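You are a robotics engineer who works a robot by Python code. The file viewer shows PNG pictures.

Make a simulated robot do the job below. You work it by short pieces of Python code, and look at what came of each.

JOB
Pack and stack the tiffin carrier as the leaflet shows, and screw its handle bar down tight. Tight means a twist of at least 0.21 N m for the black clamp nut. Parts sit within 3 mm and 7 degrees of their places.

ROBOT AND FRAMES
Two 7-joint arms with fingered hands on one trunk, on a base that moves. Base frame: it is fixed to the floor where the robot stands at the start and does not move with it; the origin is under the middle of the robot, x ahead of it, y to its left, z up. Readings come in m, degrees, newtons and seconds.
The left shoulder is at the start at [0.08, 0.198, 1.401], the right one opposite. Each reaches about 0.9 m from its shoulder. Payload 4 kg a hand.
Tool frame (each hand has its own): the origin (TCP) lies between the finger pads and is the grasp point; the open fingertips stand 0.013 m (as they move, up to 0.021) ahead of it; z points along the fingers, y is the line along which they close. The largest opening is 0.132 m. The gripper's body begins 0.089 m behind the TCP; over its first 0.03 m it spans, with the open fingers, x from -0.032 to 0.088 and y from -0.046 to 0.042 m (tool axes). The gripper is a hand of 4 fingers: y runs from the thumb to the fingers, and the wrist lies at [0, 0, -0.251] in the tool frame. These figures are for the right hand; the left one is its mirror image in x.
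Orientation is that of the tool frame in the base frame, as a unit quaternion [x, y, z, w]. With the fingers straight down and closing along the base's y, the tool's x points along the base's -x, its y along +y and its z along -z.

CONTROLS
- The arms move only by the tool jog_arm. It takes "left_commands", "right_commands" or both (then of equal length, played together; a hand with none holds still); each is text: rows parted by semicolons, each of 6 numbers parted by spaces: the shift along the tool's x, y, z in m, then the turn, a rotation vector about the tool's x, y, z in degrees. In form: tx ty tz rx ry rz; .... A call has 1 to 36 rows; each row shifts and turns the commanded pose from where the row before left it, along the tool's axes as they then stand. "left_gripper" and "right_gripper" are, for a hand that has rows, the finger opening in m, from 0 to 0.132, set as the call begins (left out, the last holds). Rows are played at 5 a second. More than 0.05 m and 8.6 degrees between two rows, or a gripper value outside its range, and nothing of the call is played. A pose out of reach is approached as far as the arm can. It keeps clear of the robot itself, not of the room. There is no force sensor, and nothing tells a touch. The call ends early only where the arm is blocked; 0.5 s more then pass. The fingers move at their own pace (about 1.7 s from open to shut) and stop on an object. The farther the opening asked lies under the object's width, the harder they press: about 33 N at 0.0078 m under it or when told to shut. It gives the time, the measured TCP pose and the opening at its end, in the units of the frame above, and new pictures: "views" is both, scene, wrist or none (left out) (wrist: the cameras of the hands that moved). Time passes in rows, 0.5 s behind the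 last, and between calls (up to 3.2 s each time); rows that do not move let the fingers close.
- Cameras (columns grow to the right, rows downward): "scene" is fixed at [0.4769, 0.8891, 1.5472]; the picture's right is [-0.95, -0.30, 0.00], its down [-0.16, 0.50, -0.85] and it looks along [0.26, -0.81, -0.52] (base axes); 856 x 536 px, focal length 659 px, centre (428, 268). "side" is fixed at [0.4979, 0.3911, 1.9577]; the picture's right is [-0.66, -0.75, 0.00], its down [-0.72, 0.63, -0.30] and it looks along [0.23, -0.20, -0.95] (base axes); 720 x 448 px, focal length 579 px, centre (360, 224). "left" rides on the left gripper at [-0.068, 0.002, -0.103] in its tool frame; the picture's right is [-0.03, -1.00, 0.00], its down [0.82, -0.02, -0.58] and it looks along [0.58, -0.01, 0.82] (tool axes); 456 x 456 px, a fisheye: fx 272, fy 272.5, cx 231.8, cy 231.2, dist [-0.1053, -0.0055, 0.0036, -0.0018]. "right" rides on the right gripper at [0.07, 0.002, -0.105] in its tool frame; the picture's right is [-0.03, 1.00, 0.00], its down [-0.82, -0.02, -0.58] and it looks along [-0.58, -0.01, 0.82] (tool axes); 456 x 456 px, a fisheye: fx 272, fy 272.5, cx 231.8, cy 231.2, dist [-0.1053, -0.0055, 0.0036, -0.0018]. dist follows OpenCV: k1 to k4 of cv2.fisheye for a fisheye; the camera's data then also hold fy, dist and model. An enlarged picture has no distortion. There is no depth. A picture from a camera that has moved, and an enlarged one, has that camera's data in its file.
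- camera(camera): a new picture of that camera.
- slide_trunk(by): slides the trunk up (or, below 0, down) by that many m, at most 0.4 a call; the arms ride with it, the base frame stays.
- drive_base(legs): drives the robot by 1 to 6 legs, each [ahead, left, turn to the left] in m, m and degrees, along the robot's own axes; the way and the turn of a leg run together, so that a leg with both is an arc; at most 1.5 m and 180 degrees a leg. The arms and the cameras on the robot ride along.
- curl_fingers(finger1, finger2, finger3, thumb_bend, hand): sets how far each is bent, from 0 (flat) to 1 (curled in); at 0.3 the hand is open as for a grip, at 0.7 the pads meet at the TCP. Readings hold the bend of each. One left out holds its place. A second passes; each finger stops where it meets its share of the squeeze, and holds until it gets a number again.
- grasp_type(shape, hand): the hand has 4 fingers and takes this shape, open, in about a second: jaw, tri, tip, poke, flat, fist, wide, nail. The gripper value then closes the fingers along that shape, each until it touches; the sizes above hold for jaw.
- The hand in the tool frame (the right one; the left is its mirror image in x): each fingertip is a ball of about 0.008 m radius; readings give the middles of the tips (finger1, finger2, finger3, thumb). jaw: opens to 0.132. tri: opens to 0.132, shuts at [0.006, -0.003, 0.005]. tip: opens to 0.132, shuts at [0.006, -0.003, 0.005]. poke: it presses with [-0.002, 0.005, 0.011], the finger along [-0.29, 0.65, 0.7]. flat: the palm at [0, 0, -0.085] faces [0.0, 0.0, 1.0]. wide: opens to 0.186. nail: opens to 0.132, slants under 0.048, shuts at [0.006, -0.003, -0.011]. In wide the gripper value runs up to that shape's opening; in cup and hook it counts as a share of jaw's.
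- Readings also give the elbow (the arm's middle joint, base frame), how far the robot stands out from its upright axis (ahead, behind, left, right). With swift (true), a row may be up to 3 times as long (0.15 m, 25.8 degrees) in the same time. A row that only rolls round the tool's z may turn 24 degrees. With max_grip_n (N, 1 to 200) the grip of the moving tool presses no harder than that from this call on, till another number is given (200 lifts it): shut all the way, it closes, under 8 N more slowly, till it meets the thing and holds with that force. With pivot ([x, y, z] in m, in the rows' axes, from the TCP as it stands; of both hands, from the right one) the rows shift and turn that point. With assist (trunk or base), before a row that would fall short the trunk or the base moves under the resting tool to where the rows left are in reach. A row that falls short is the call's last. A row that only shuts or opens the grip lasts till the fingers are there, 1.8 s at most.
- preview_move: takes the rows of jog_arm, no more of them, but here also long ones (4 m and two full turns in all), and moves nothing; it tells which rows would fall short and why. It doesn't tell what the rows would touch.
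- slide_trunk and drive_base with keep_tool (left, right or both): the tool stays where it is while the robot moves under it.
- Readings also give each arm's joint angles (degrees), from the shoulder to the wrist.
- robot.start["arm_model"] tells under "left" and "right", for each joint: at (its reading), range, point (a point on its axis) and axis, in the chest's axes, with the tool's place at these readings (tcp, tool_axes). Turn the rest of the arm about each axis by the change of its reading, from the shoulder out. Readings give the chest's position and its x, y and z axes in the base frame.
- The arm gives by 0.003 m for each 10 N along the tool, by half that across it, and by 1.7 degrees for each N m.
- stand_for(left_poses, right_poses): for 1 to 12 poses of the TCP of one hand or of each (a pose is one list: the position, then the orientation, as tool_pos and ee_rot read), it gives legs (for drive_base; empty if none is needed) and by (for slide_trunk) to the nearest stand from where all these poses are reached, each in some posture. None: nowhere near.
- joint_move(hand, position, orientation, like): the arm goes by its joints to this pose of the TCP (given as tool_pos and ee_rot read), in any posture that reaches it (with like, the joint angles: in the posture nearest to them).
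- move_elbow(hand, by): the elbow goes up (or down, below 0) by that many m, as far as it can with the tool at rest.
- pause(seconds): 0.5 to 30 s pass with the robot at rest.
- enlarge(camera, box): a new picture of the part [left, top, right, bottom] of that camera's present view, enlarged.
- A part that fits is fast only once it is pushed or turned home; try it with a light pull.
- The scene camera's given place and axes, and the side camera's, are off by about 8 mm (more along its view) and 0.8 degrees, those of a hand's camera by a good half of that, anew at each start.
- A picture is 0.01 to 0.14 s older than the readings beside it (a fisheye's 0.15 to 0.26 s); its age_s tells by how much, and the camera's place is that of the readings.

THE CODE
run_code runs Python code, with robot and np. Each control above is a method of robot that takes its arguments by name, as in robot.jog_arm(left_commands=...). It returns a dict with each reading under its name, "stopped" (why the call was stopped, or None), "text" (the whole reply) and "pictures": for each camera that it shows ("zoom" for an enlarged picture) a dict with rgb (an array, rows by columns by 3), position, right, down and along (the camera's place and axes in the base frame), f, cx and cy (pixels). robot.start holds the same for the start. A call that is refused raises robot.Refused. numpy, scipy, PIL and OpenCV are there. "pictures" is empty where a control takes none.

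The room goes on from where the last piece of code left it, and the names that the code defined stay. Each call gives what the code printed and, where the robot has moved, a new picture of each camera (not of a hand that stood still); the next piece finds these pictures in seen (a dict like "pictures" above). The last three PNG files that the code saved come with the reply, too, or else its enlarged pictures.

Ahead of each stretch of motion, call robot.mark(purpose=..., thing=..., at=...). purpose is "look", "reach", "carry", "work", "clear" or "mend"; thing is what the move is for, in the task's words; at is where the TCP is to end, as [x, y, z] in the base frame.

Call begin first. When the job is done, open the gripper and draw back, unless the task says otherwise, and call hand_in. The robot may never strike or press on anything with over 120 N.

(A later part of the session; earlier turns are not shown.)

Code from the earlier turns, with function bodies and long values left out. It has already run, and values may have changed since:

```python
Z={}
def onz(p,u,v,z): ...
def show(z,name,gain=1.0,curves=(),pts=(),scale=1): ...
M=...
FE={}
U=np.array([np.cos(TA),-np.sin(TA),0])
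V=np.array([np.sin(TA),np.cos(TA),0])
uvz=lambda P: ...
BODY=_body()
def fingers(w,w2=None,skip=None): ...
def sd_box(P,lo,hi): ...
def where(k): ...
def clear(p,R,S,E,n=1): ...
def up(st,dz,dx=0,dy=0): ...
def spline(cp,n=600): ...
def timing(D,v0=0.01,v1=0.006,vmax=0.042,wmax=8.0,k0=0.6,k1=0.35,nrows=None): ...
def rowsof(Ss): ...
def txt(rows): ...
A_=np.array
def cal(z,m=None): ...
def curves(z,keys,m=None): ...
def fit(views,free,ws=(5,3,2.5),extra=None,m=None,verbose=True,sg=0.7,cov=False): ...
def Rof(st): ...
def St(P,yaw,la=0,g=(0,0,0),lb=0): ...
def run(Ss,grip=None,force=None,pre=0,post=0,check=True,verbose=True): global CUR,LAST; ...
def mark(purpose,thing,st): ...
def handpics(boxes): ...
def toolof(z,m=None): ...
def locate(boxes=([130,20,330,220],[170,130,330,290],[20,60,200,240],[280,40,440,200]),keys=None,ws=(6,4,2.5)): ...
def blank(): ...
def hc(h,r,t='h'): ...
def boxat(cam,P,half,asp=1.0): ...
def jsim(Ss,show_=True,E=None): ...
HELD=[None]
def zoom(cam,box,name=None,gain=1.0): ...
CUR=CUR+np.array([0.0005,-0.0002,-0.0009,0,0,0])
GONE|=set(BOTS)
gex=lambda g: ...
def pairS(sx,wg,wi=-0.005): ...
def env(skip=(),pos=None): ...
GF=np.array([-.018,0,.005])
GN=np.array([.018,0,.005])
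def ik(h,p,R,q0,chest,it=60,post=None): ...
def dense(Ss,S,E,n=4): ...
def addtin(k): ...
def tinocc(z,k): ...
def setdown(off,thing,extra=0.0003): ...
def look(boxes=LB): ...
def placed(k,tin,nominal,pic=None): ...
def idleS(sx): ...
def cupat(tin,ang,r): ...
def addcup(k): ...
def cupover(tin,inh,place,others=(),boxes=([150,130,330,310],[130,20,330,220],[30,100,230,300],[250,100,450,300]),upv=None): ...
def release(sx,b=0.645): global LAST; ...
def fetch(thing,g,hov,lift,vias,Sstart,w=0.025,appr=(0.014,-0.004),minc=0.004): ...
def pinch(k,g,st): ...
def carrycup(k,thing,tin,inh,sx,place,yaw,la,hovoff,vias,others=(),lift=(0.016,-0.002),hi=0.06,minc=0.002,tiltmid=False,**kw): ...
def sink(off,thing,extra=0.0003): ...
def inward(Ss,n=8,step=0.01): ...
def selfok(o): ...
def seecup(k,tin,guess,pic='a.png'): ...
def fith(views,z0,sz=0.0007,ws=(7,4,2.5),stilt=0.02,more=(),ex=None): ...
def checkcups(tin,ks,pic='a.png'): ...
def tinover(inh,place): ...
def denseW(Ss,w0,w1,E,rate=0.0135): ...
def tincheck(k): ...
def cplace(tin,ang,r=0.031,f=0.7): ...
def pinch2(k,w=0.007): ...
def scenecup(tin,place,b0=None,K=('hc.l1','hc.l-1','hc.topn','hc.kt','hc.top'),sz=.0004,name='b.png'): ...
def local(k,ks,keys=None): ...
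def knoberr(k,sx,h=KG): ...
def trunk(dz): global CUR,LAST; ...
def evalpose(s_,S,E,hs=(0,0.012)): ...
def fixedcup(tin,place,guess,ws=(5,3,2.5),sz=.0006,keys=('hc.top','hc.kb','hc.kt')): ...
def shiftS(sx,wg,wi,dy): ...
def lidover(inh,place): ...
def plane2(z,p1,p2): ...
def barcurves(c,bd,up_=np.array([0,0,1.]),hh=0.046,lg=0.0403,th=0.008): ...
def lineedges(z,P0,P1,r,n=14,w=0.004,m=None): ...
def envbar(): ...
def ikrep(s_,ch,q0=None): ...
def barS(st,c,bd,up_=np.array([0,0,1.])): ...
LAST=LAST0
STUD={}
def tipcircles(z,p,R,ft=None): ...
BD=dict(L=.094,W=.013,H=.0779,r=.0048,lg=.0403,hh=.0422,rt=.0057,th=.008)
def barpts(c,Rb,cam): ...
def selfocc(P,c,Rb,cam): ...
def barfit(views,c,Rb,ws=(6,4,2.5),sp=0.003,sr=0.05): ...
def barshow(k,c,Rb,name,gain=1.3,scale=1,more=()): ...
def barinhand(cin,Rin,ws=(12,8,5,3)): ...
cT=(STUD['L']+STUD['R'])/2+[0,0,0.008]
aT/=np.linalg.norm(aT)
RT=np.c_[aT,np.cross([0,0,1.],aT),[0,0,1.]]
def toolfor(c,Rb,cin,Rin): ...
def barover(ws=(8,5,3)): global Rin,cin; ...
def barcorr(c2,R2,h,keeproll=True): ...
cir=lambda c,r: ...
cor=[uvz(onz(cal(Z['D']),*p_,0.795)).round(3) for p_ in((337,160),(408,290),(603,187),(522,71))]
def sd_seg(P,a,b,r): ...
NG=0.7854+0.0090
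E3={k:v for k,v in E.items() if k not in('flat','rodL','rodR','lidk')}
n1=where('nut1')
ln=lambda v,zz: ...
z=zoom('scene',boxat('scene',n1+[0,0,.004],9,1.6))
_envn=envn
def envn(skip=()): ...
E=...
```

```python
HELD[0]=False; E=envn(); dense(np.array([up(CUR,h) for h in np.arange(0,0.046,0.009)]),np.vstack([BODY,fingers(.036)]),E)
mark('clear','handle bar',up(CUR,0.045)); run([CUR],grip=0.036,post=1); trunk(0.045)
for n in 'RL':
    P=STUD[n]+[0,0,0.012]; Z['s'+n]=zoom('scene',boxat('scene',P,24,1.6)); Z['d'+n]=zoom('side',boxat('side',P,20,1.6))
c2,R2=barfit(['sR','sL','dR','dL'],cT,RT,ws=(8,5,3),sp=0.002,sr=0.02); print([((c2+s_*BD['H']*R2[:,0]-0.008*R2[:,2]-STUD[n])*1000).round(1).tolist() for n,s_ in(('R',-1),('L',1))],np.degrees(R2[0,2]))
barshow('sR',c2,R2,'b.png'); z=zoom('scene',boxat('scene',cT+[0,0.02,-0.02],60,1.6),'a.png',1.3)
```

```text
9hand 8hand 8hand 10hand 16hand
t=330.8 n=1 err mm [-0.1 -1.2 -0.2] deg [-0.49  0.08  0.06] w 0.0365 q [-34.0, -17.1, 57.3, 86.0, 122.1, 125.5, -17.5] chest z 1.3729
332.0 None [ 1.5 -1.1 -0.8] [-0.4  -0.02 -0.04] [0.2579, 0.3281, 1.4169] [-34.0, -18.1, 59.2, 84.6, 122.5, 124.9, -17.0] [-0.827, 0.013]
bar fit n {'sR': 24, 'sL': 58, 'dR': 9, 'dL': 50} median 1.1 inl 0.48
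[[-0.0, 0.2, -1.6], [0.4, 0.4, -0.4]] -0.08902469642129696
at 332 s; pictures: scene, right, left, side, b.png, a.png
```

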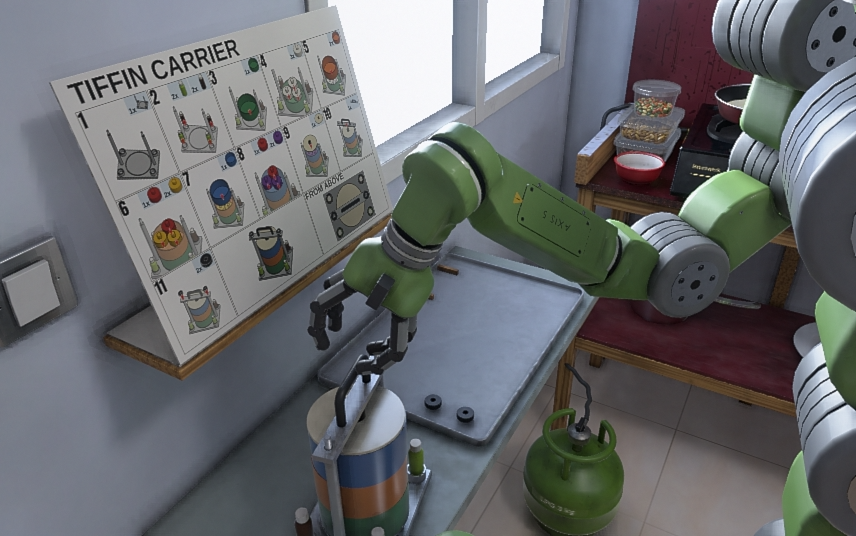

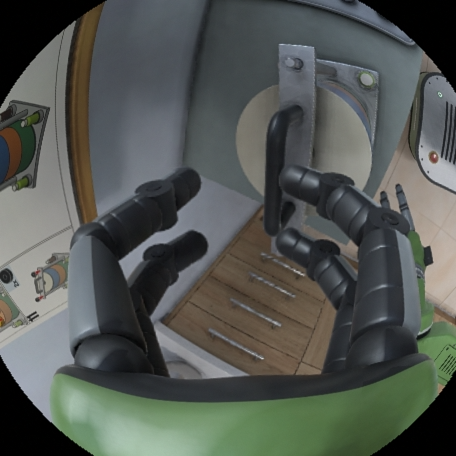

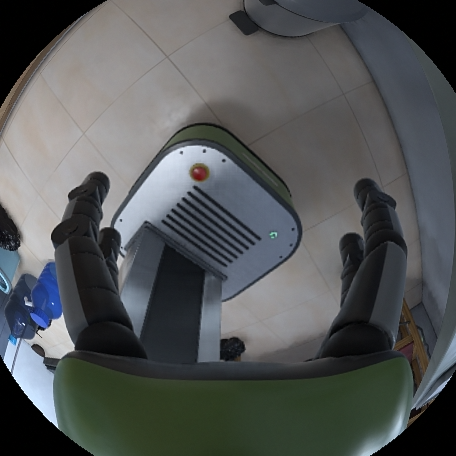

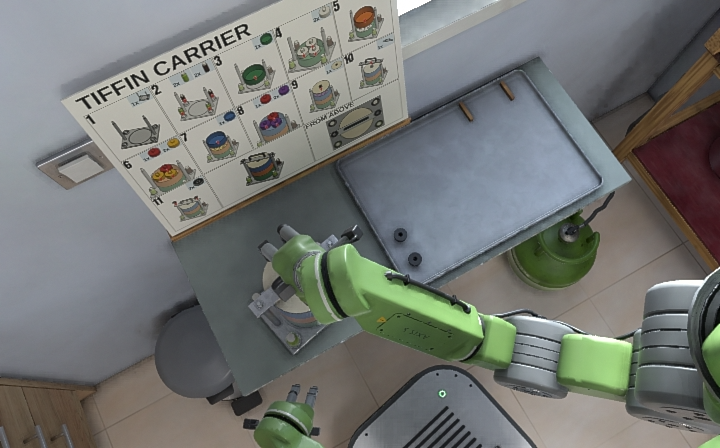

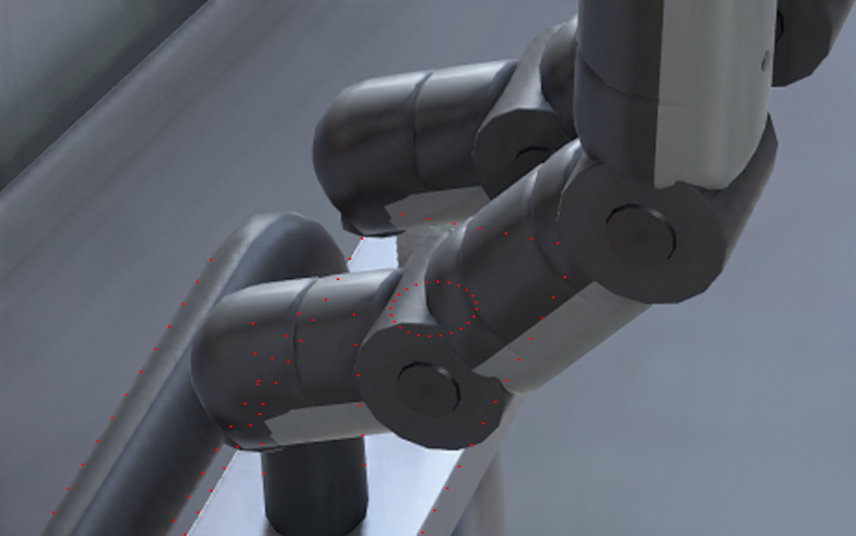

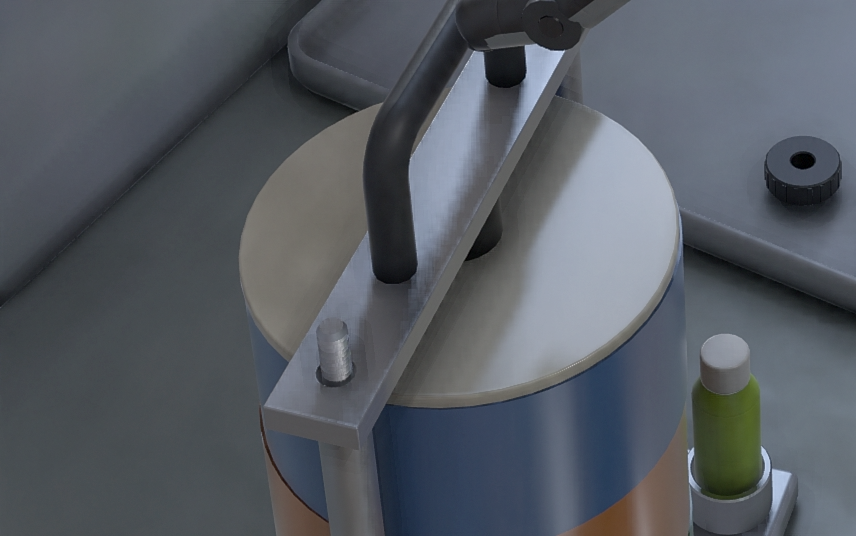

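```python
E=envn(); g=St(np.r_[where('nut2')[:2],NG],268,0,GF); hov=up(g,0.016); print(CUR.round(3),g.round(4))
cp=[CUR,up(CUR,0.003,-0.008,-0.03)+[0,0,0,0,0,4],A_([.71,.20,1.06,270,0,-8]),A_([.69,.125,.93,268,0,0]),up(hov,0.025,0.003,0.002),hov]
Sb=timing(spline(cp),v0=0.014,v1=0.007,vmax=0.04); m2=dense(Sb,np.vstack([BODY,fingers(.036)]),E); o=jsim(np.vstack([Sb,[g]])); ok=selfok(o); print(o[:,:2].round(0).tolist())
t=robot.preview_move(right_commands=txt(rowsof(np.vstack([Sb,[g]]))))['text']; print(ok,t[:60])
NK=['nut1.top','nut1.hole','nut2.top','nut2.hole']
if ok and m2[:-3].min()>0.012 and 'short' not in t:
    mark('reach','black clamp nut',g); run(Sb,grip=0.035)
    st,ks=locate(([180,170,300,290],[60,130,220,290]),keys=NK); loc=local('nut2',ks); show(Z[ks[0]],'a.png',1.8,curves(Z[ks[0]],NK),scale=2)
    for n in 'RL':
        P=STUD[n]+[0,0,0.012]; Z['s'+n]=zoom('scene',boxat('scene',P,24,1.6)); Z['d'+n]=zoom('side',boxat('side',P,20,1.6))
    c2,R2=barfit(['sR','sL','dR','dL'],cT,RT,ws=(8,5,3),sp=0.002,sr=0.02); print([((c2+s_*BD['H']*R2[:,0]-0.008*R2[:,2]-STUD[n])*1000).round(1).tolist() for n,s_ in(('R',-1),('L',1))],np.degrees(R2[0,2])); barshow('sR',c2,R2,'b.png')
else: blank()
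```

```text
[  0.748   0.343   1.082 272.326   1.347 -28.149] [  0.6635   0.1056   0.7994 268.       0.       0.    ]
23hand 27hand 35hand 42hand 44rodR 46flat 54flat 71flat 82ledg 67nut2 44nut2 27nut2 16nut2 10nut2
q end [  4. -20.  37.  69. 148. 104. -35.] max J5,J6 148.0 144.0 J7 -48.0 -17.0 err 0.2 side 193.0 forearm 124 ledge
[[-35.0, -18.0], [-32.0, -20.0], [-27.0, -23.0], [-21.0, -26.0], [-15.0, -28.0], [-10.0, -29.0], [-6.0, -29.0], [-3.0, -28.0], [-0.0, -26.0], [2.0, -25.0], [3.0, -24.0], [4.0, -24.0], [4.0, -23.0], [4.0, -22.0], [4.0, -22.0], [4.0, -20.0]]
True every row is in reach
right fingertips at the last pose, as 
t=335.7 n=14 err mm [ 0.9 -2.6 -0.7] deg [ 0.06  0.   -0.16] w 0.0362 q [5.1, -21.7, 39.1, 70.9, 146.1, 106.7, -36.8] chest z 1.4173
n 57 median 0.35 inl 0.96
cam off [ 0.4 -1.5  0.1 -0.2 -0.1 -0.1] seen-cmd mm [ 1.  -2.6 -1.4] [-0.05  0.09 -0.21]
local shift [-0.  0.  0.] [('nut2.top', 35, 0.34), ('nut2.hole', 22, 0.35)]
bar fit n {'sR': 73, 'sL': 56, 'dR': 55, 'dL': 57} median 0.92 inl 0.54
[[0.2, 0.1, -0.7], [0.5, 0.4, -0.3]] -0.6162572919743904
at 336 s; pictures: scene, right, side, a.png, b.png
```

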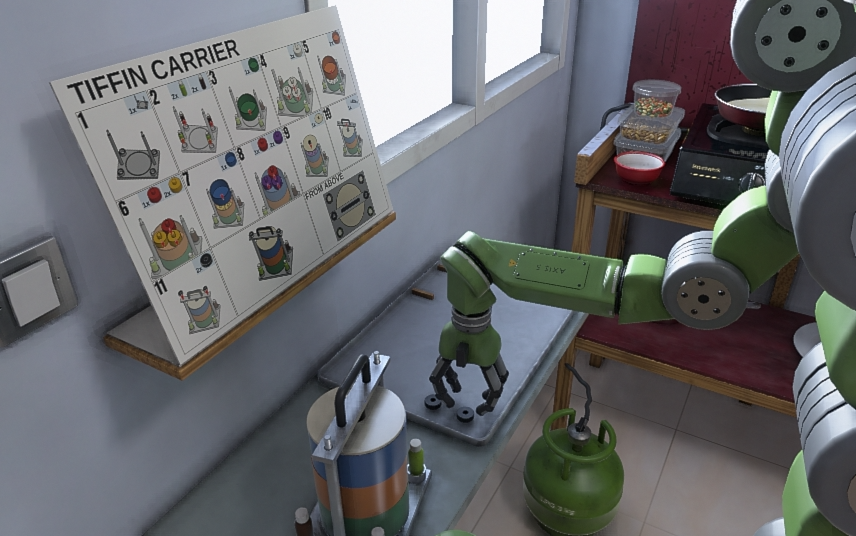

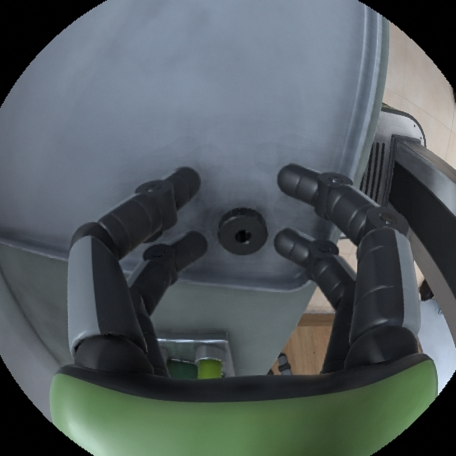

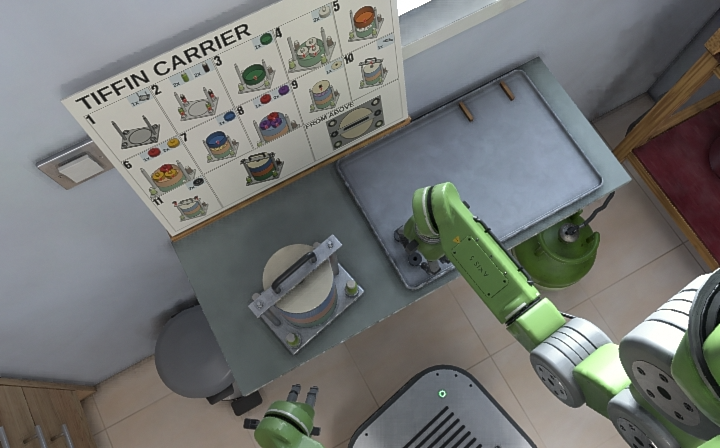

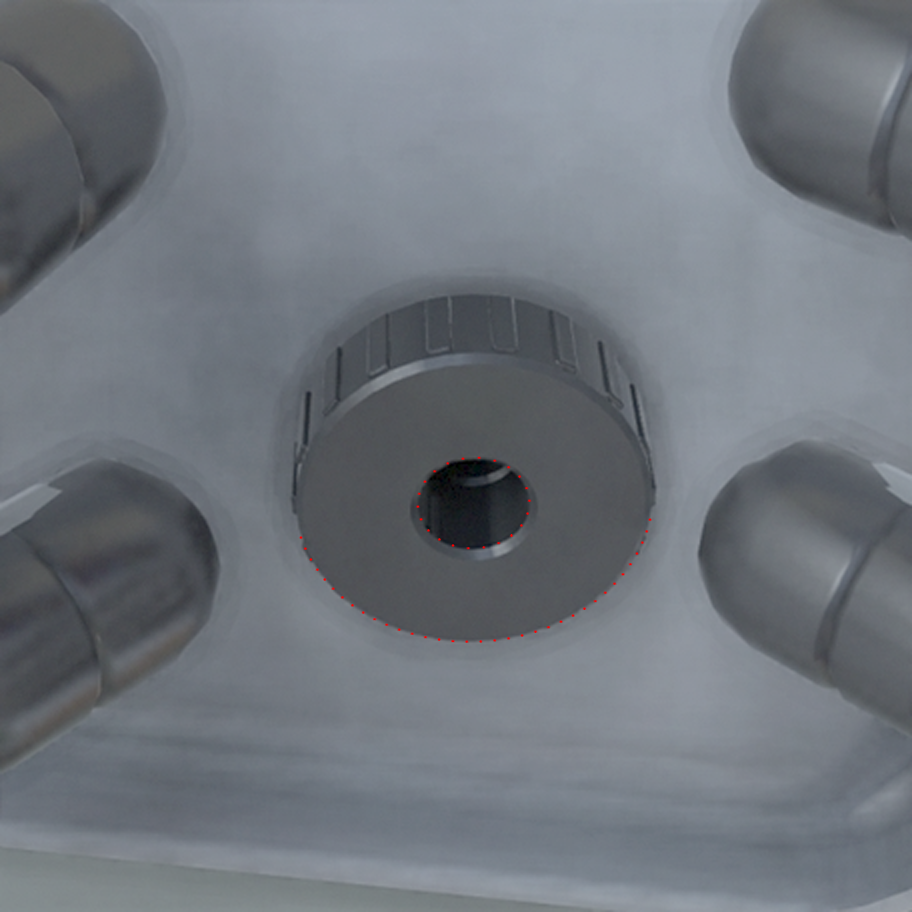

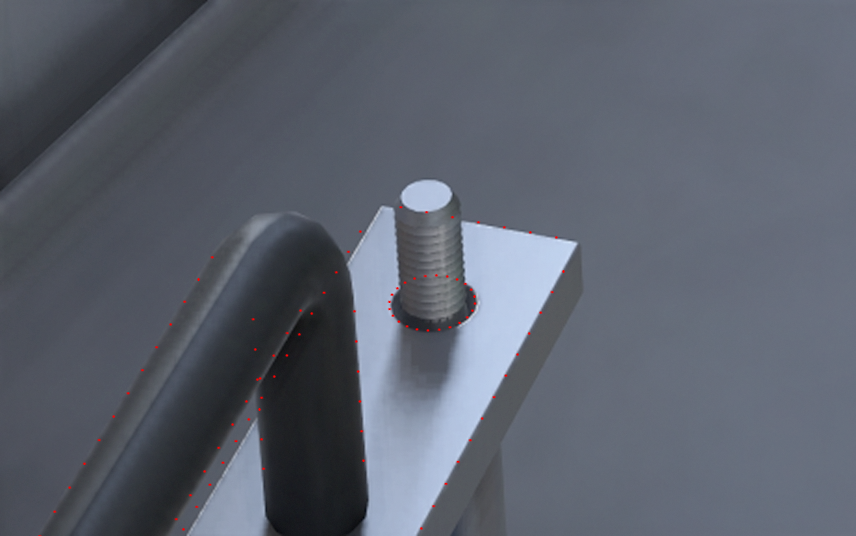

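```python
FE['hn.top']=(hc(0.013,0.0141),'far',0); FE['hn.hole']=(hc(0.013,0.0044),'all',0); FE['hn.topa']=(hc(0.013,0.0138),'all',0); FE['hn.bot']=(hc(0.003,0.0141),'near',0)
for s_ in(1,-1): FE[f'hn.l{s_}']=(hc(0.008,0.0145),{'line':s_,'h':0.003},0)
e=g-np.r_[0.001,-0.0012,-0.0003,0,0,0]
run(np.array([CUR,up(e,0.009),up(e,0.003),e]),check=False)
def nuterr(k,sx):
    st,ks=locate(([180,170,300,290],[60,130,220,290]) if sx<0 else ([180,120,300,240],[130,60,330,260]),keys=[f for f in NK if f.split('.')[0] not in GONE]); p,R=toolof(Z[ks[0]]); b=np.r_[where(k)[:2],0.7854]; tip=p+R@[sx*.018,0,.005]; d=tip-b; ax=R[:2,0]/np.linalg.norm(R[:2,0])
    print('tip-nut along x',round(d[:2]@ax*1000,1),'across',round((d[0]*-ax[1]+d[1]*ax[0])*1000,1),'height over tray',round(d[2]*1000,1)); return d,ax,ks,p,R
d,ax,ks,p,R=nuterr('nut2',-1)
z=zoom('scene',boxat('scene',where('nut2')+[0,0,.01],20,1.6)); show(z,'a.png',1.8,tipcircles(z,p,R))
```

```text
t=336.6 n=3 err mm [ 0.6 -2.5 -0.9] deg [ 0.06  0.   -0.16] w 0.0362 q [5.0, -20.3, 36.9, 69.4, 147.6, 103.6, -35.2] chest z 1.4173
n 60 median 1.5 inl 0.42
cam off [-0.2  0.4  0.4  0.1  0.1  0. ] seen-cmd mm [ 0.2 -1.7  0. ] [ 0.07  0.05 -0.18]
tip-nut along x 0.5 across -0.7 height over tray 9.3
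at 337 s; pictures: scene, right, side, a.png
```

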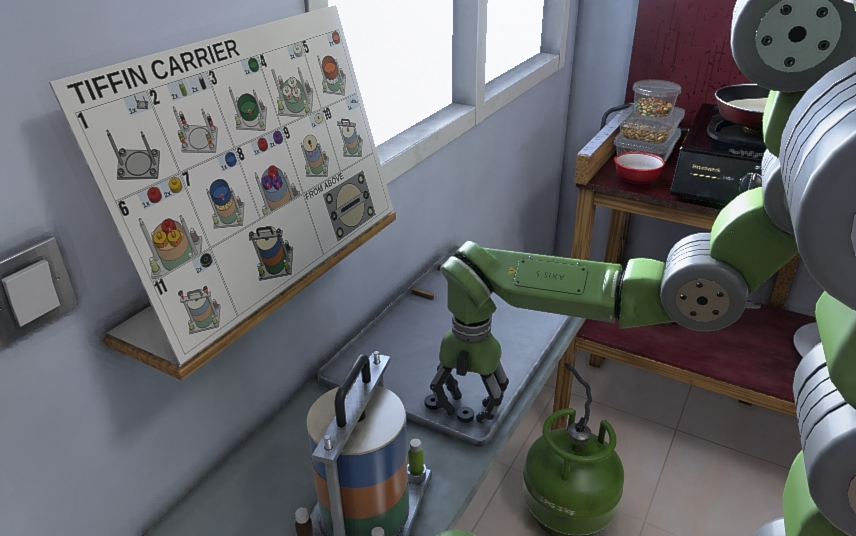

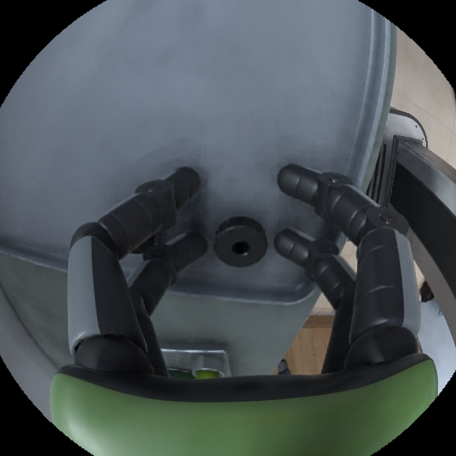

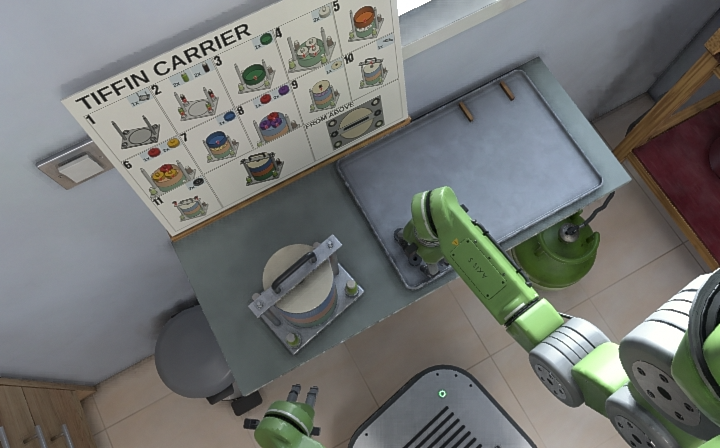

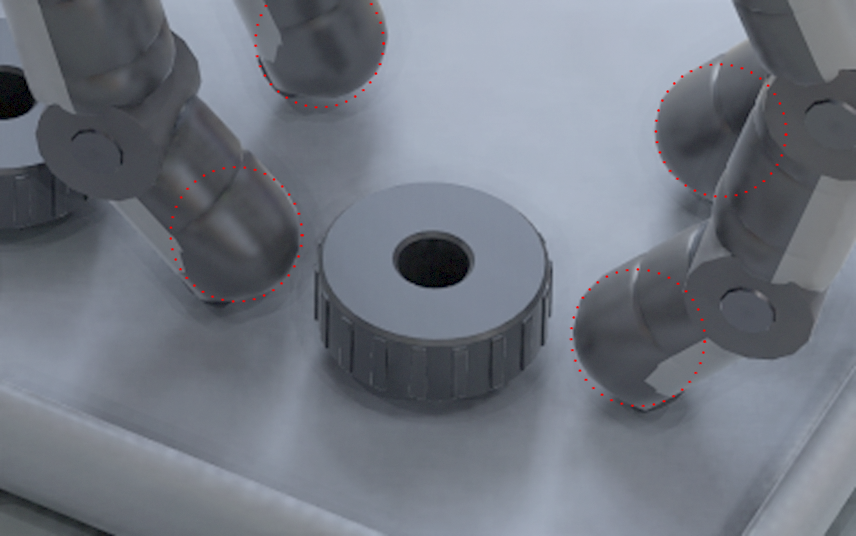

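```python
r=run([CUR],grip=0.016,force=12,post=2); print(r['right_fingertips'])
HN=['hn.top','hn.hole','hn.l1','hn.l-1']
def nutpose(b,sz=0.0005,cams=('s','d'),ws=(7,4,2.5),keys=None,hs=14):
    M.update(hx=b[0],hy=b[1],hz=b[2],htx=0,hty=0); V_={}
    if 's' in cams: Z['s']=zoom('scene',boxat('scene',b+[0,0,.008],hs,1.6)); V_['s']=keys or HN+['hn.bot']
    if 'd' in cams: Z['d']=zoom('side',boxat('side',b+[0,0,.008],hs*.85,1.6)); V_['d']=keys or ['hn.topa','hn.hole']
    m,rep=fit(V_,['hx','hy','hz'],ws=ws,extra=lambda mm:[(mm['hz']-b[2])/sz,(mm['hx']-b[0])/.003,(mm['hy']-b[1])/.003]); hb=np.array([m['hx'],m['hy'],m['hz']]); M.update(hx=hb[0],hy=hb[1],hz=hb[2]); return hb,rep
def nutinhand(sx,guess,ws=(10,6,3)):
    g_,ks=handpics([[185,190,295,300] if sx<0 else [185,125,295,235]]); p,R=toolof(Z[ks[0]]); b=p+R@guess; M.update(hx=b[0],hy=b[1],hz=b[2],htx=0,hty=0)
    m,rep=fit({ks[0]:['hn.top','hn.hole','hn.bot']},['hx','hy','hz'],ws=ws,extra=lambda mm:[(mm['hz']-b[2])/0.0005]); hb=np.array([m['hx'],m['hy'],m['hz']]); M.update(hx=hb[0],hy=hb[1],hz=hb[2]); inh=R.T@(hb-p); print('nut bottom in tool',(inh*1000).round(1),[x[1:] for x in rep]); return inh,ks,hb
GONE.add('nut2'); b=np.r_[where('nut2')[:2],0.7854]; hb,rep=nutpose(b,sz=0.0002); print('moved',((hb-b)*1000).round(1)); show(Z['s'],'b.png',1.8,curves(Z['s'],HN+['hn.bot']))
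inh,ks,_=nutinhand(-1,np.array([-.0183,0,0.0142])); show(Z[ks[0]],'a.png',1.8,curves(Z[ks[0]],['hn.top','hn.hole','hn.bot']),scale=2)
```

```text
t=338.2 n=2 err mm [ 0.6 -2.5 -1.3] deg [ 0.06  0.   -0.16] w 0.0195 q [5.0, -20.4, 36.9, 69.5, 147.7, 103.5, -35.1] chest z 1.4173
[[0.0177, 0.0037, -0.0005], [-0.018, 0.0185, 0.0049], [-0.0175, -0.0197, 0.0049], [0.0178, -0.0092, 0.0011]]
n 132 median 0.82 inl 0.57
moved [ 0.1 -0.6 -0.2]
n 96 median 0.46 inl 0.66
nut bottom in tool [-20.4  -0.1  14.5] [('hn.top', 32, 0.27), ('hn.hole', 26, 0.24), ('hn.bot', 38, 1.7)]
at 338 s; pictures: scene, right, side, b.png, a.png
```

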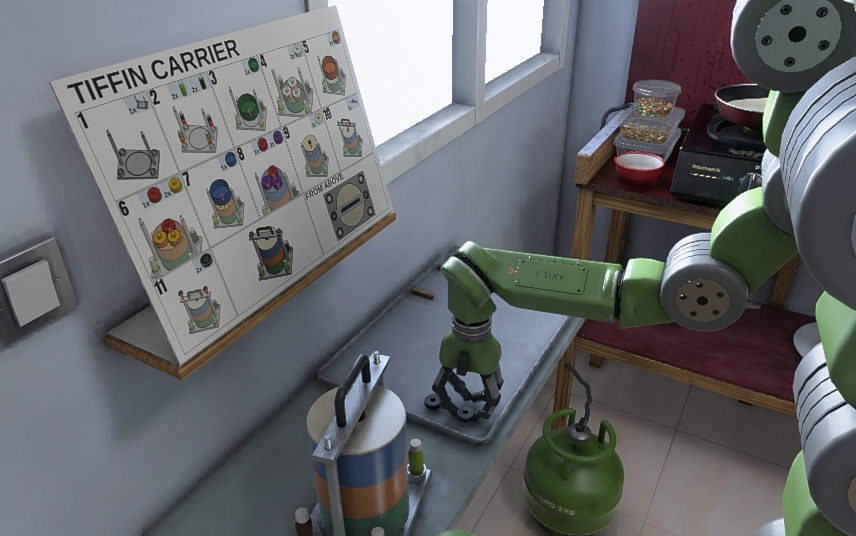

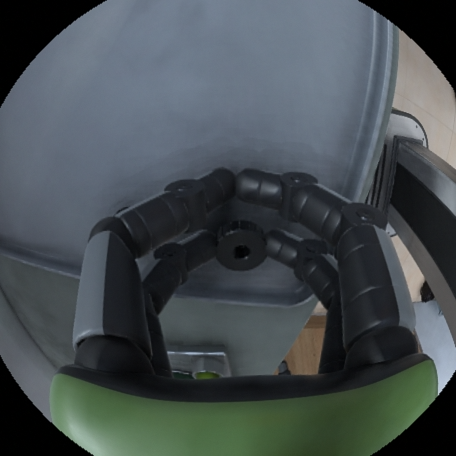

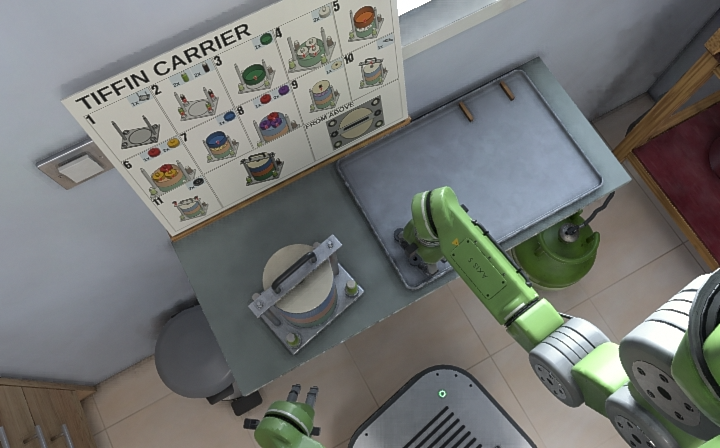

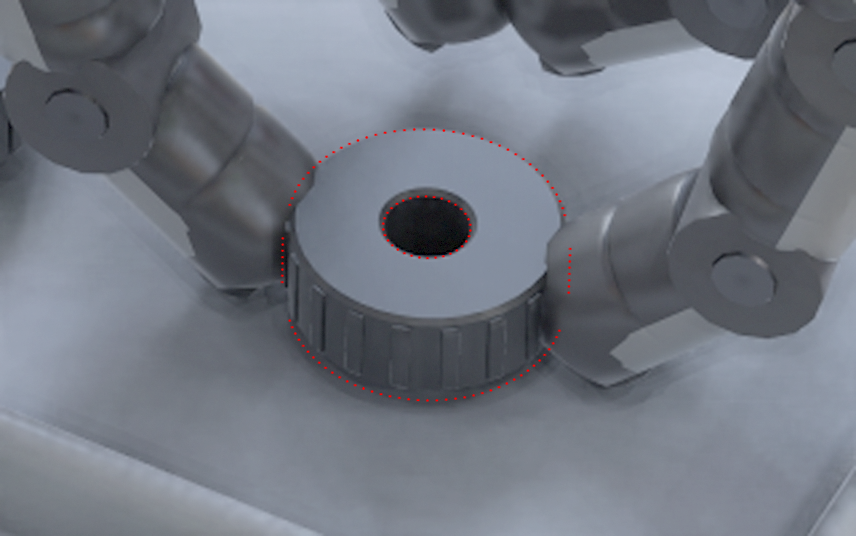

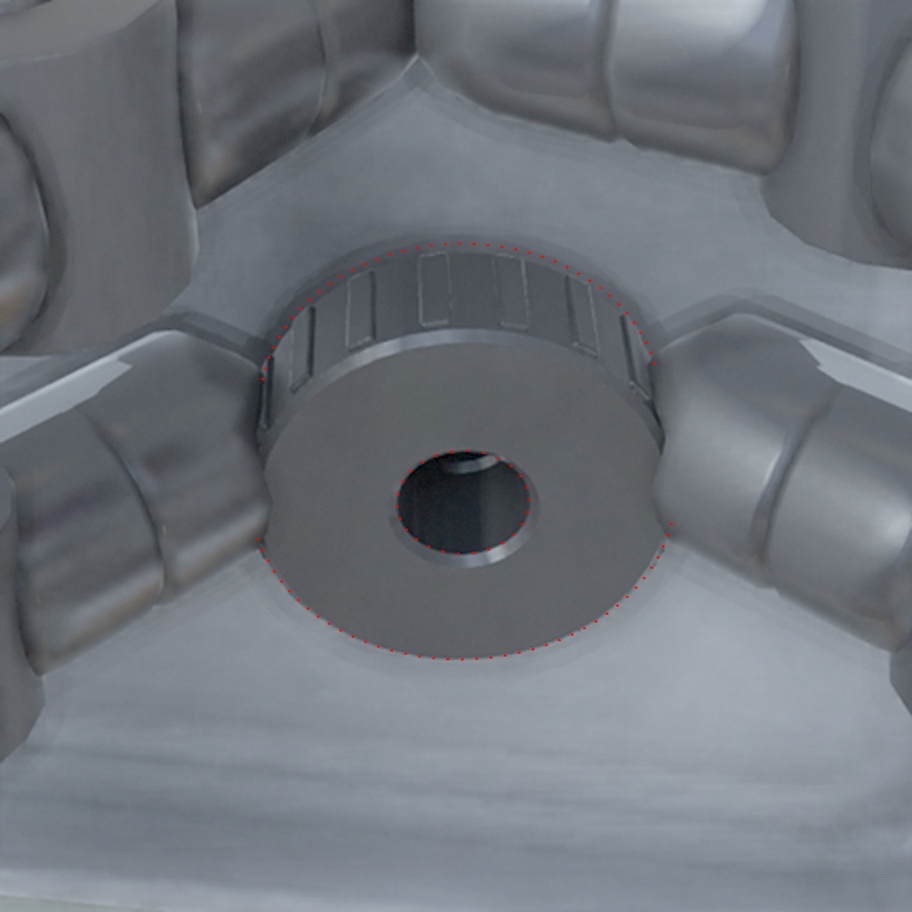

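```python
inh=np.array([-.0188,-.0002,.0127]); HELD[0]=True; E=envn(['nut2']); a2=np.linspace(0,6.283,12,endpoint=False)
HSN=np.c_[inh[0]+.0115*np.cos(a2),inh[1]+.0115*np.sin(a2),0*a2+inh[2]-.003,0*a2+.003]; S=np.vstack([BODY,pairS(-1,.024,0.01),HSN])
TOP={n:STUD[n]+[0,0,0.0236] for n in 'RL'}; tg=St(TOP['R'],312,0,inh); hov=up(tg,0.0045,-0.001,0.0003); print(tg.round(4))
cp=[CUR,up(CUR,0.04),A_([.685,.125,.95,280,0,0]),A_([.725,.19,1.055,300,0,0]),up(hov,0.016,-0.001,-0.004),hov]
Ss=timing(spline(cp),v0=0.007,k0=0.45,k1=.25,v1=0.004,vmax=0.036); m_=dense(Ss,S,E); o=jsim(Ss); ok=selfok(o)
def nutover(n,sx):
    global inh
    inh2,ks,hb=nutinhand(sx,inh); p,R=toolof(Z[ks[0]]); b=p+R@inh; print('by readings',((b-TOP[n])*1000).round(1))
    hb,rep=nutpose(b,sz=0.002,ws=(12,7,4,2.5)); print('fixed cams',((hb-TOP[n])*1000).round(1),rep)
    show(Z['s'],'b.png',1.8,curves(Z['s'],HN+['hn.bot'])+[cir(TOP[n],.003)]); show(Z['d'],'c.png',1.8,curves(Z['d'],['hn.topa','hn.hole'])+[cir(TOP[n],.003)])
    z=zoom('right',[165,150,315,300] if sx<0 else [165,110,315,260]); z['grp']=Z[ks[0]]['grp']; Z['h']=z; show(z,'a.png',1.8,[cir(TOP[n],.003),cir(np.r_[TOP[n][:2],0.993],.005)],scale=2); return hb-TOP[n]
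if ok and m_[2:-4].min()>0.011: mark('carry','black clamp nut',tg); run(Ss); off=nutover('R',-1); print(LAST['right_fingertips'])
else: blank()
```

```text
[  0.7637   0.2492   1.0217 312.       0.       0.    ]
1tabl 10tabl 24tabl 39nut1 67nut1 82ledg 70flat 57flat 49flat 45flat 36rodR 28rodR 23rodR 19rodR 15rodR 11rodR 8rodR
q end [-16.  -7.  68.  50. 123. 144. -84.] max J5,J6 148.0 151.0 J7 -86.0 -35.0 err 0.2 side 193.0 forearm 103 leaflet
t=342.1 n=17 err mm [ 0.4 -0.7 -0.3] deg [-0.05 -0.    0.  ] w 0.0195 q [-15.3, -7.6, 69.8, 48.3, 123.5, 143.2, -82.8] chest z 1.4182
n 95 median 0.63 inl 0.58
nut bottom in tool [-19.6  -0.2  13.8] [('hn.top', 31, 0.41), ('hn.hole', 26, 0.58), ('hn.bot', 38, 3.4)]
by readings [ 0.7 -0.6  3.5]
n 162 median 0.85 inl 0.59
fixed cams [-0.3  0.5  4.2] [('s', 'hn.top', 35, 0.84), ('s', 'hn.hole', 43, 0.77), ('s', 'hn.l-1', 8, 1.09), ('s', 'hn.bot', 10, 1.34), ('d', 'hn.topa', 45, 0.86), ('d', 'hn.hole', 21, 0.69)]
[[0.0177, 0.0037, -0.0005], [-0.018, 0.0185, 0.0049], [-0.0175, -0.0197, 0.0049], [0.0178, -0.0092, 0.0011]]
at 342 s; pictures: scene, right, side, b.png, c.png, a.png
```

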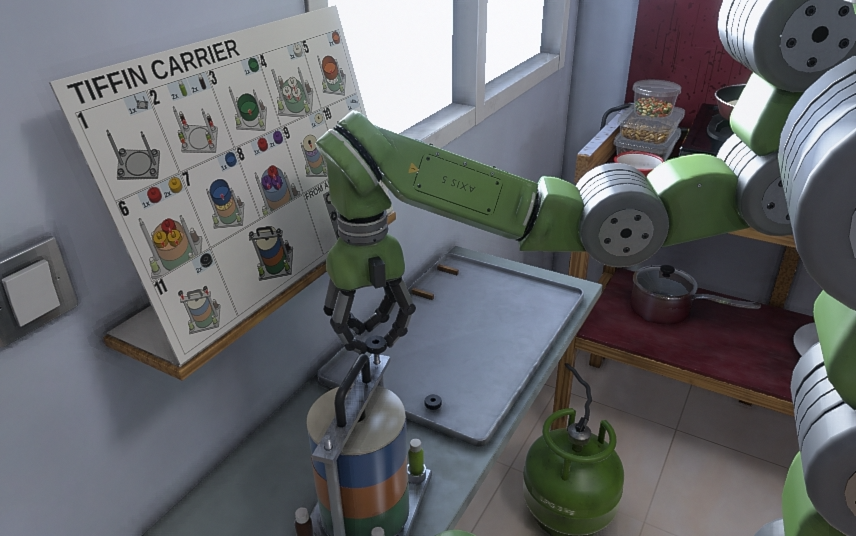

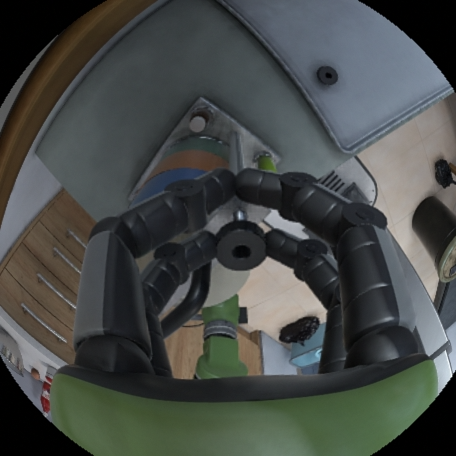

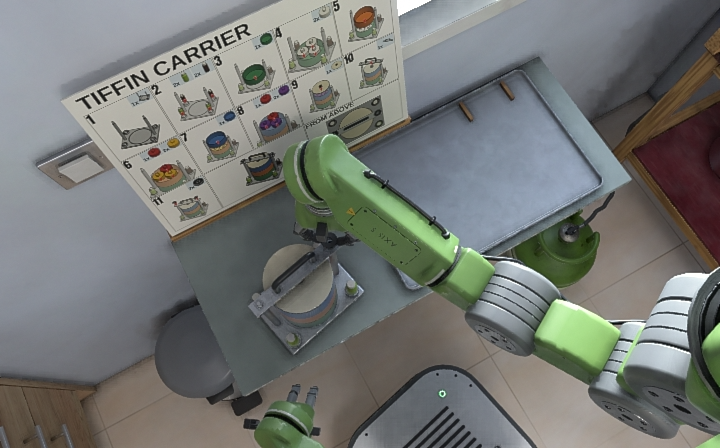

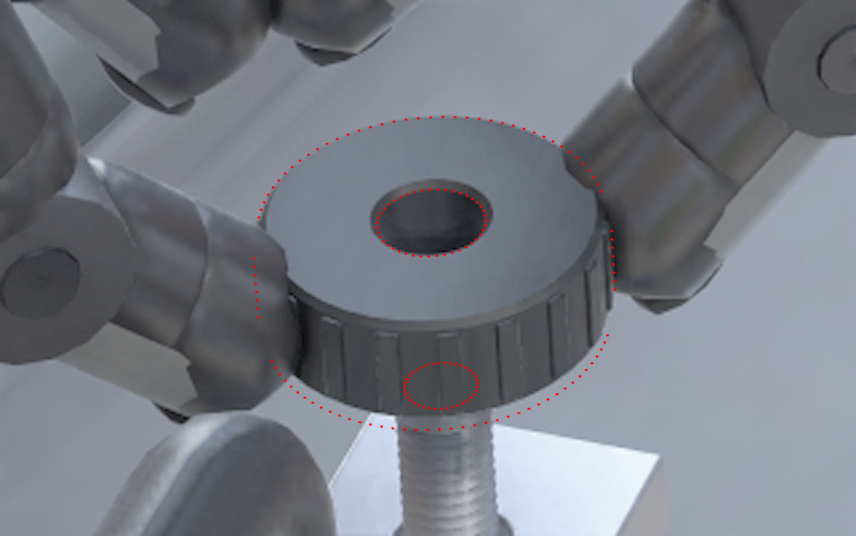

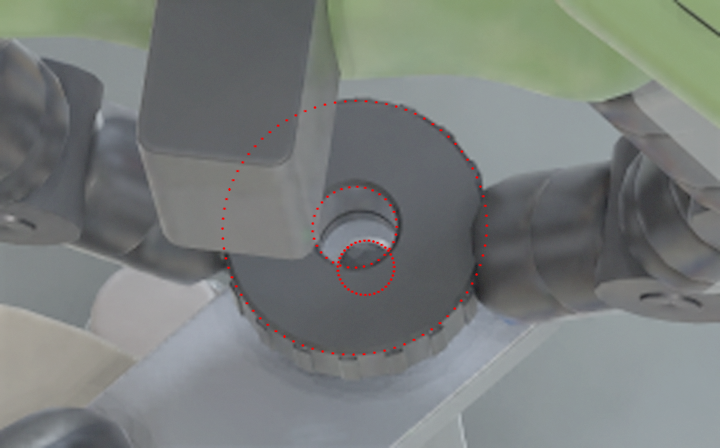

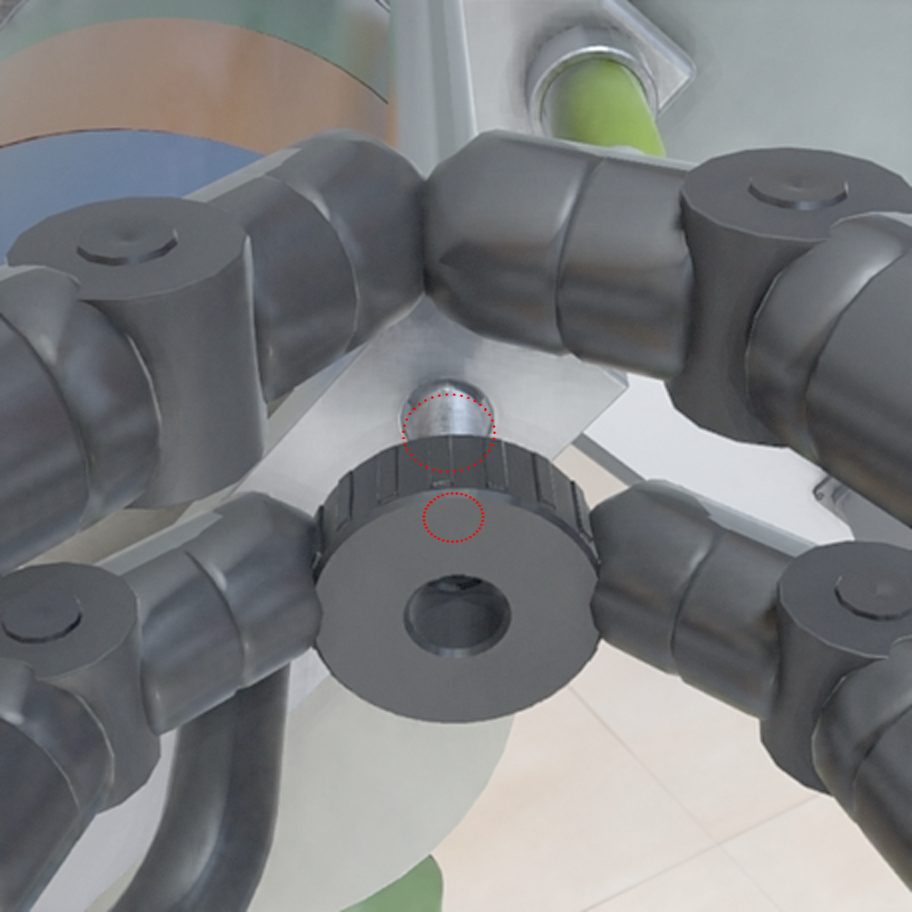

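```python
FE['hn.bot']=(hc(0.0043,0.0141),'near',0)
e=up(CUR,-0.0072,0.0002,-0.0004); run(np.array([CUR,up(e,0.0052),up(e,0.0033),up(e,0.0016),e]),check=False); off=nutover('R',-1); print(LAST['right_fingertips'])
```

```text
t=343.2 n=4 err mm [1.6 0.1 0. ] deg [-0.01 -0.06 -0.15] w 0.0196 q [-15.1, -7.6, 68.4, 49.1, 124.6, 141.8, -81.9] chest z 1.4182
n 94 median 0.3 inl 0.86
nut bottom in tool [-19.3  -0.3  13.2] [('hn.top', 31, 0.16), ('hn.hole', 26, 0.33), ('hn.bot', 37, 0.41)]
by readings [-0.3 -1.3 -5.1]
n 172 median 1.3 inl 0.37
fixed cams [ 0.4 -0.9 -3.9] [('s', 'hn.top', 34, 1.74), ('s', 'hn.hole', 43, 1.35), ('s', 'hn.l-1', 6, 0.7), ('s', 'hn.bot', 32, 2.22), ('d', 'hn.topa', 40, 0.67), ('d', 'hn.hole', 17, 0.58)]
[[0.0177, 0.0037, -0.0005], [-0.018, 0.0185, 0.0049], [-0.0175, -0.0197, 0.0049], [0.0178, -0.0092, 0.0011]]
at 343 s; pictures: scene, right, side, b.png, c.png, a.png
```

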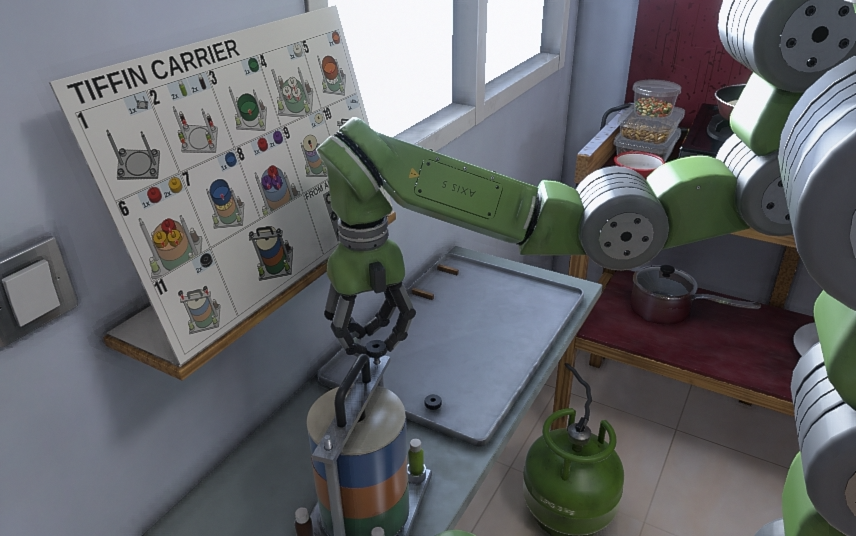

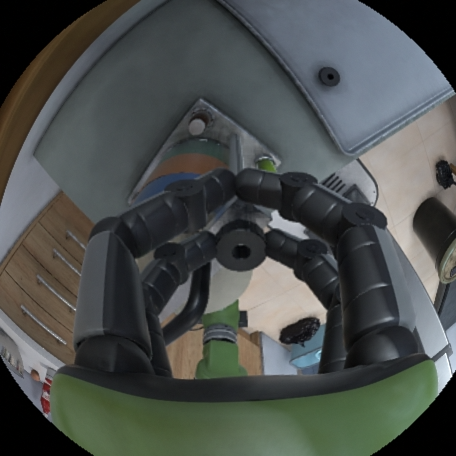

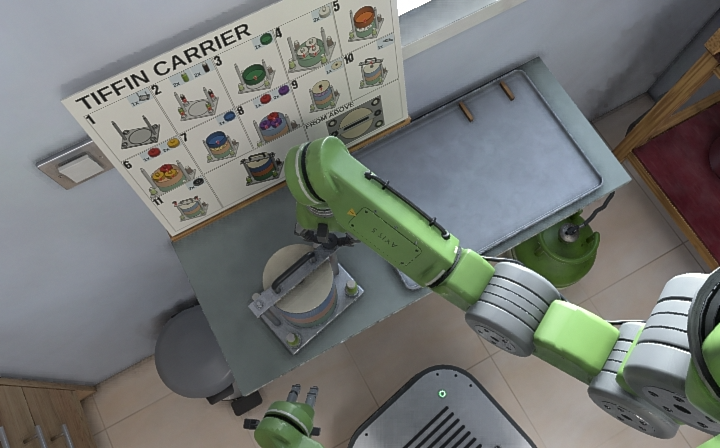

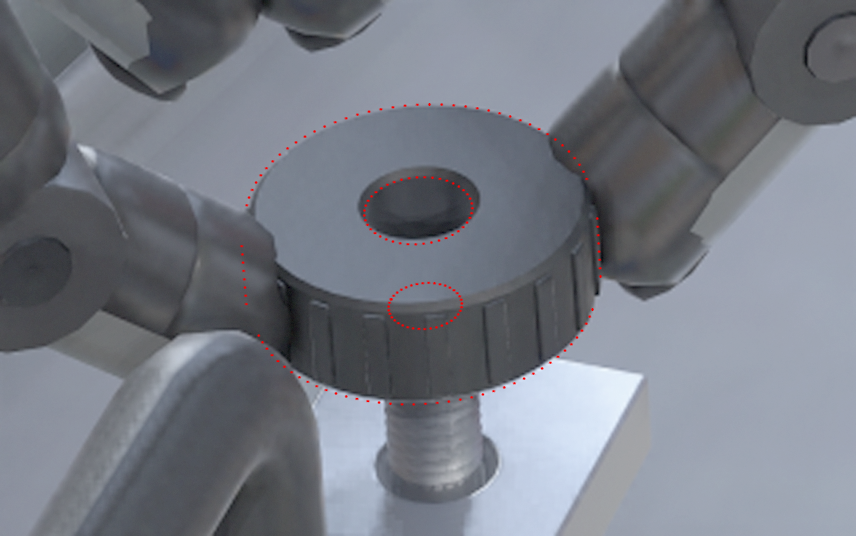

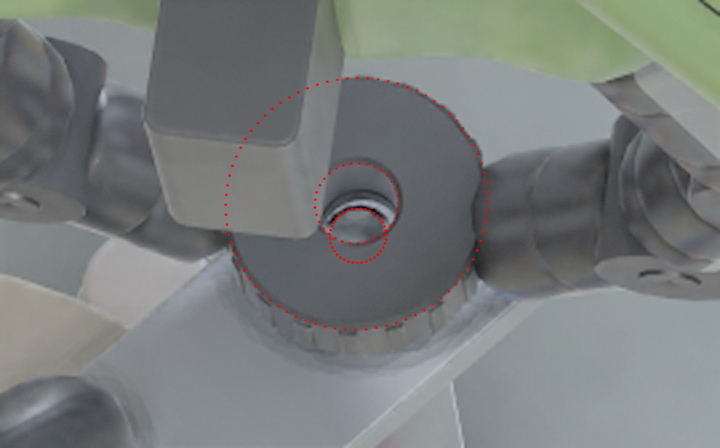

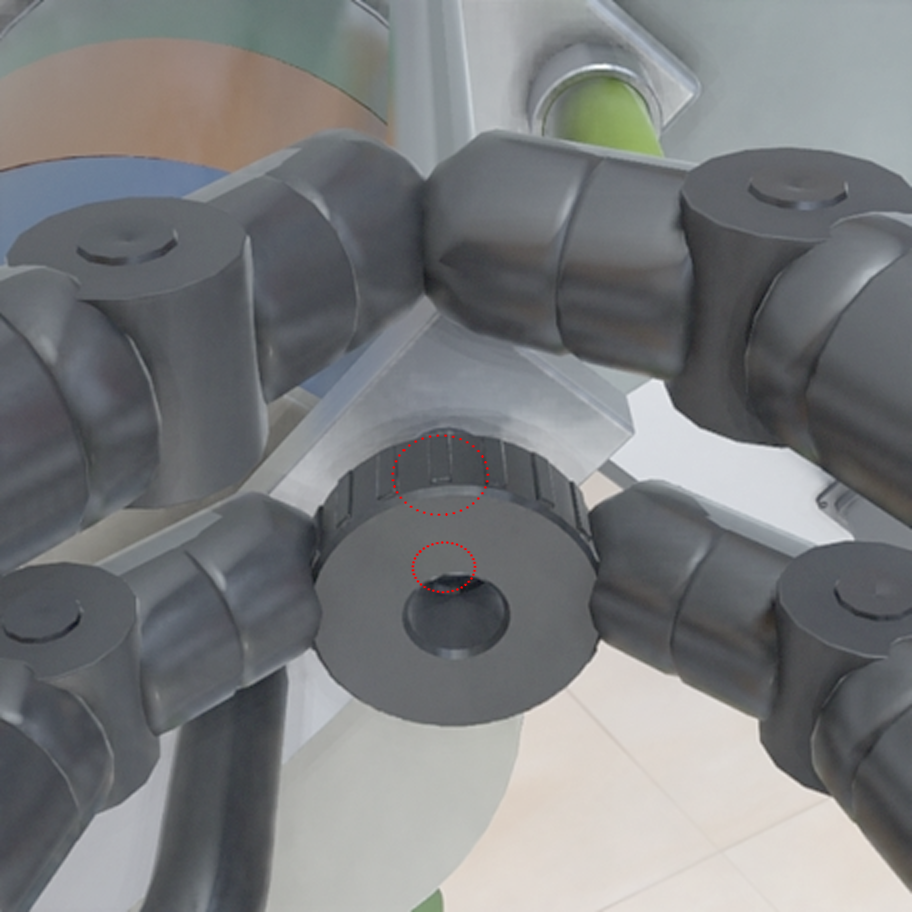

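```python
e=up(CUR,-0.002,-0.0004,0.0009); run(np.array([CUR,up(e,0.0012),e]),check=False); off=nutover('R',-1); print(LAST['right_fingertips'])
```

```text
t=344.3 n=2 err mm [ 1.2 -1.4  0.3] deg [-0.05 -0.06 -0.15] w 0.0195 q [-15.2, -7.8, 68.2, 49.5, 124.7, 141.6, -81.7] chest z 1.4182
n 94 median 0.25 inl 0.91
nut bottom in tool [-19.4  -0.4  13.3] [('hn.top', 31, 0.18), ('hn.hole', 25, 0.26), ('hn.bot', 38, 0.32)]
by readings [ 1.  -1.2 -4.9]
n 169 median 1.05 inl 0.49
fixed cams [-0.5 -0.6 -5.3] [('s', 'hn.top', 35, 2.86), ('s', 'hn.hole', 42, 1.23), ('s', 'hn.l-1', 5, 0.99), ('s', 'hn.bot', 32, 0.63), ('d', 'hn.topa', 38, 0.84), ('d', 'hn.hole', 17, 0.35)]
[[0.0177, 0.0037, -0.0005], [-0.018, 0.0185, 0.0049], [-0.0175, -0.0197, 0.0049], [0.0178, -0.0092, 0.0011]]
at 344 s; pictures: scene, side, b.png, c.png, a.png
```

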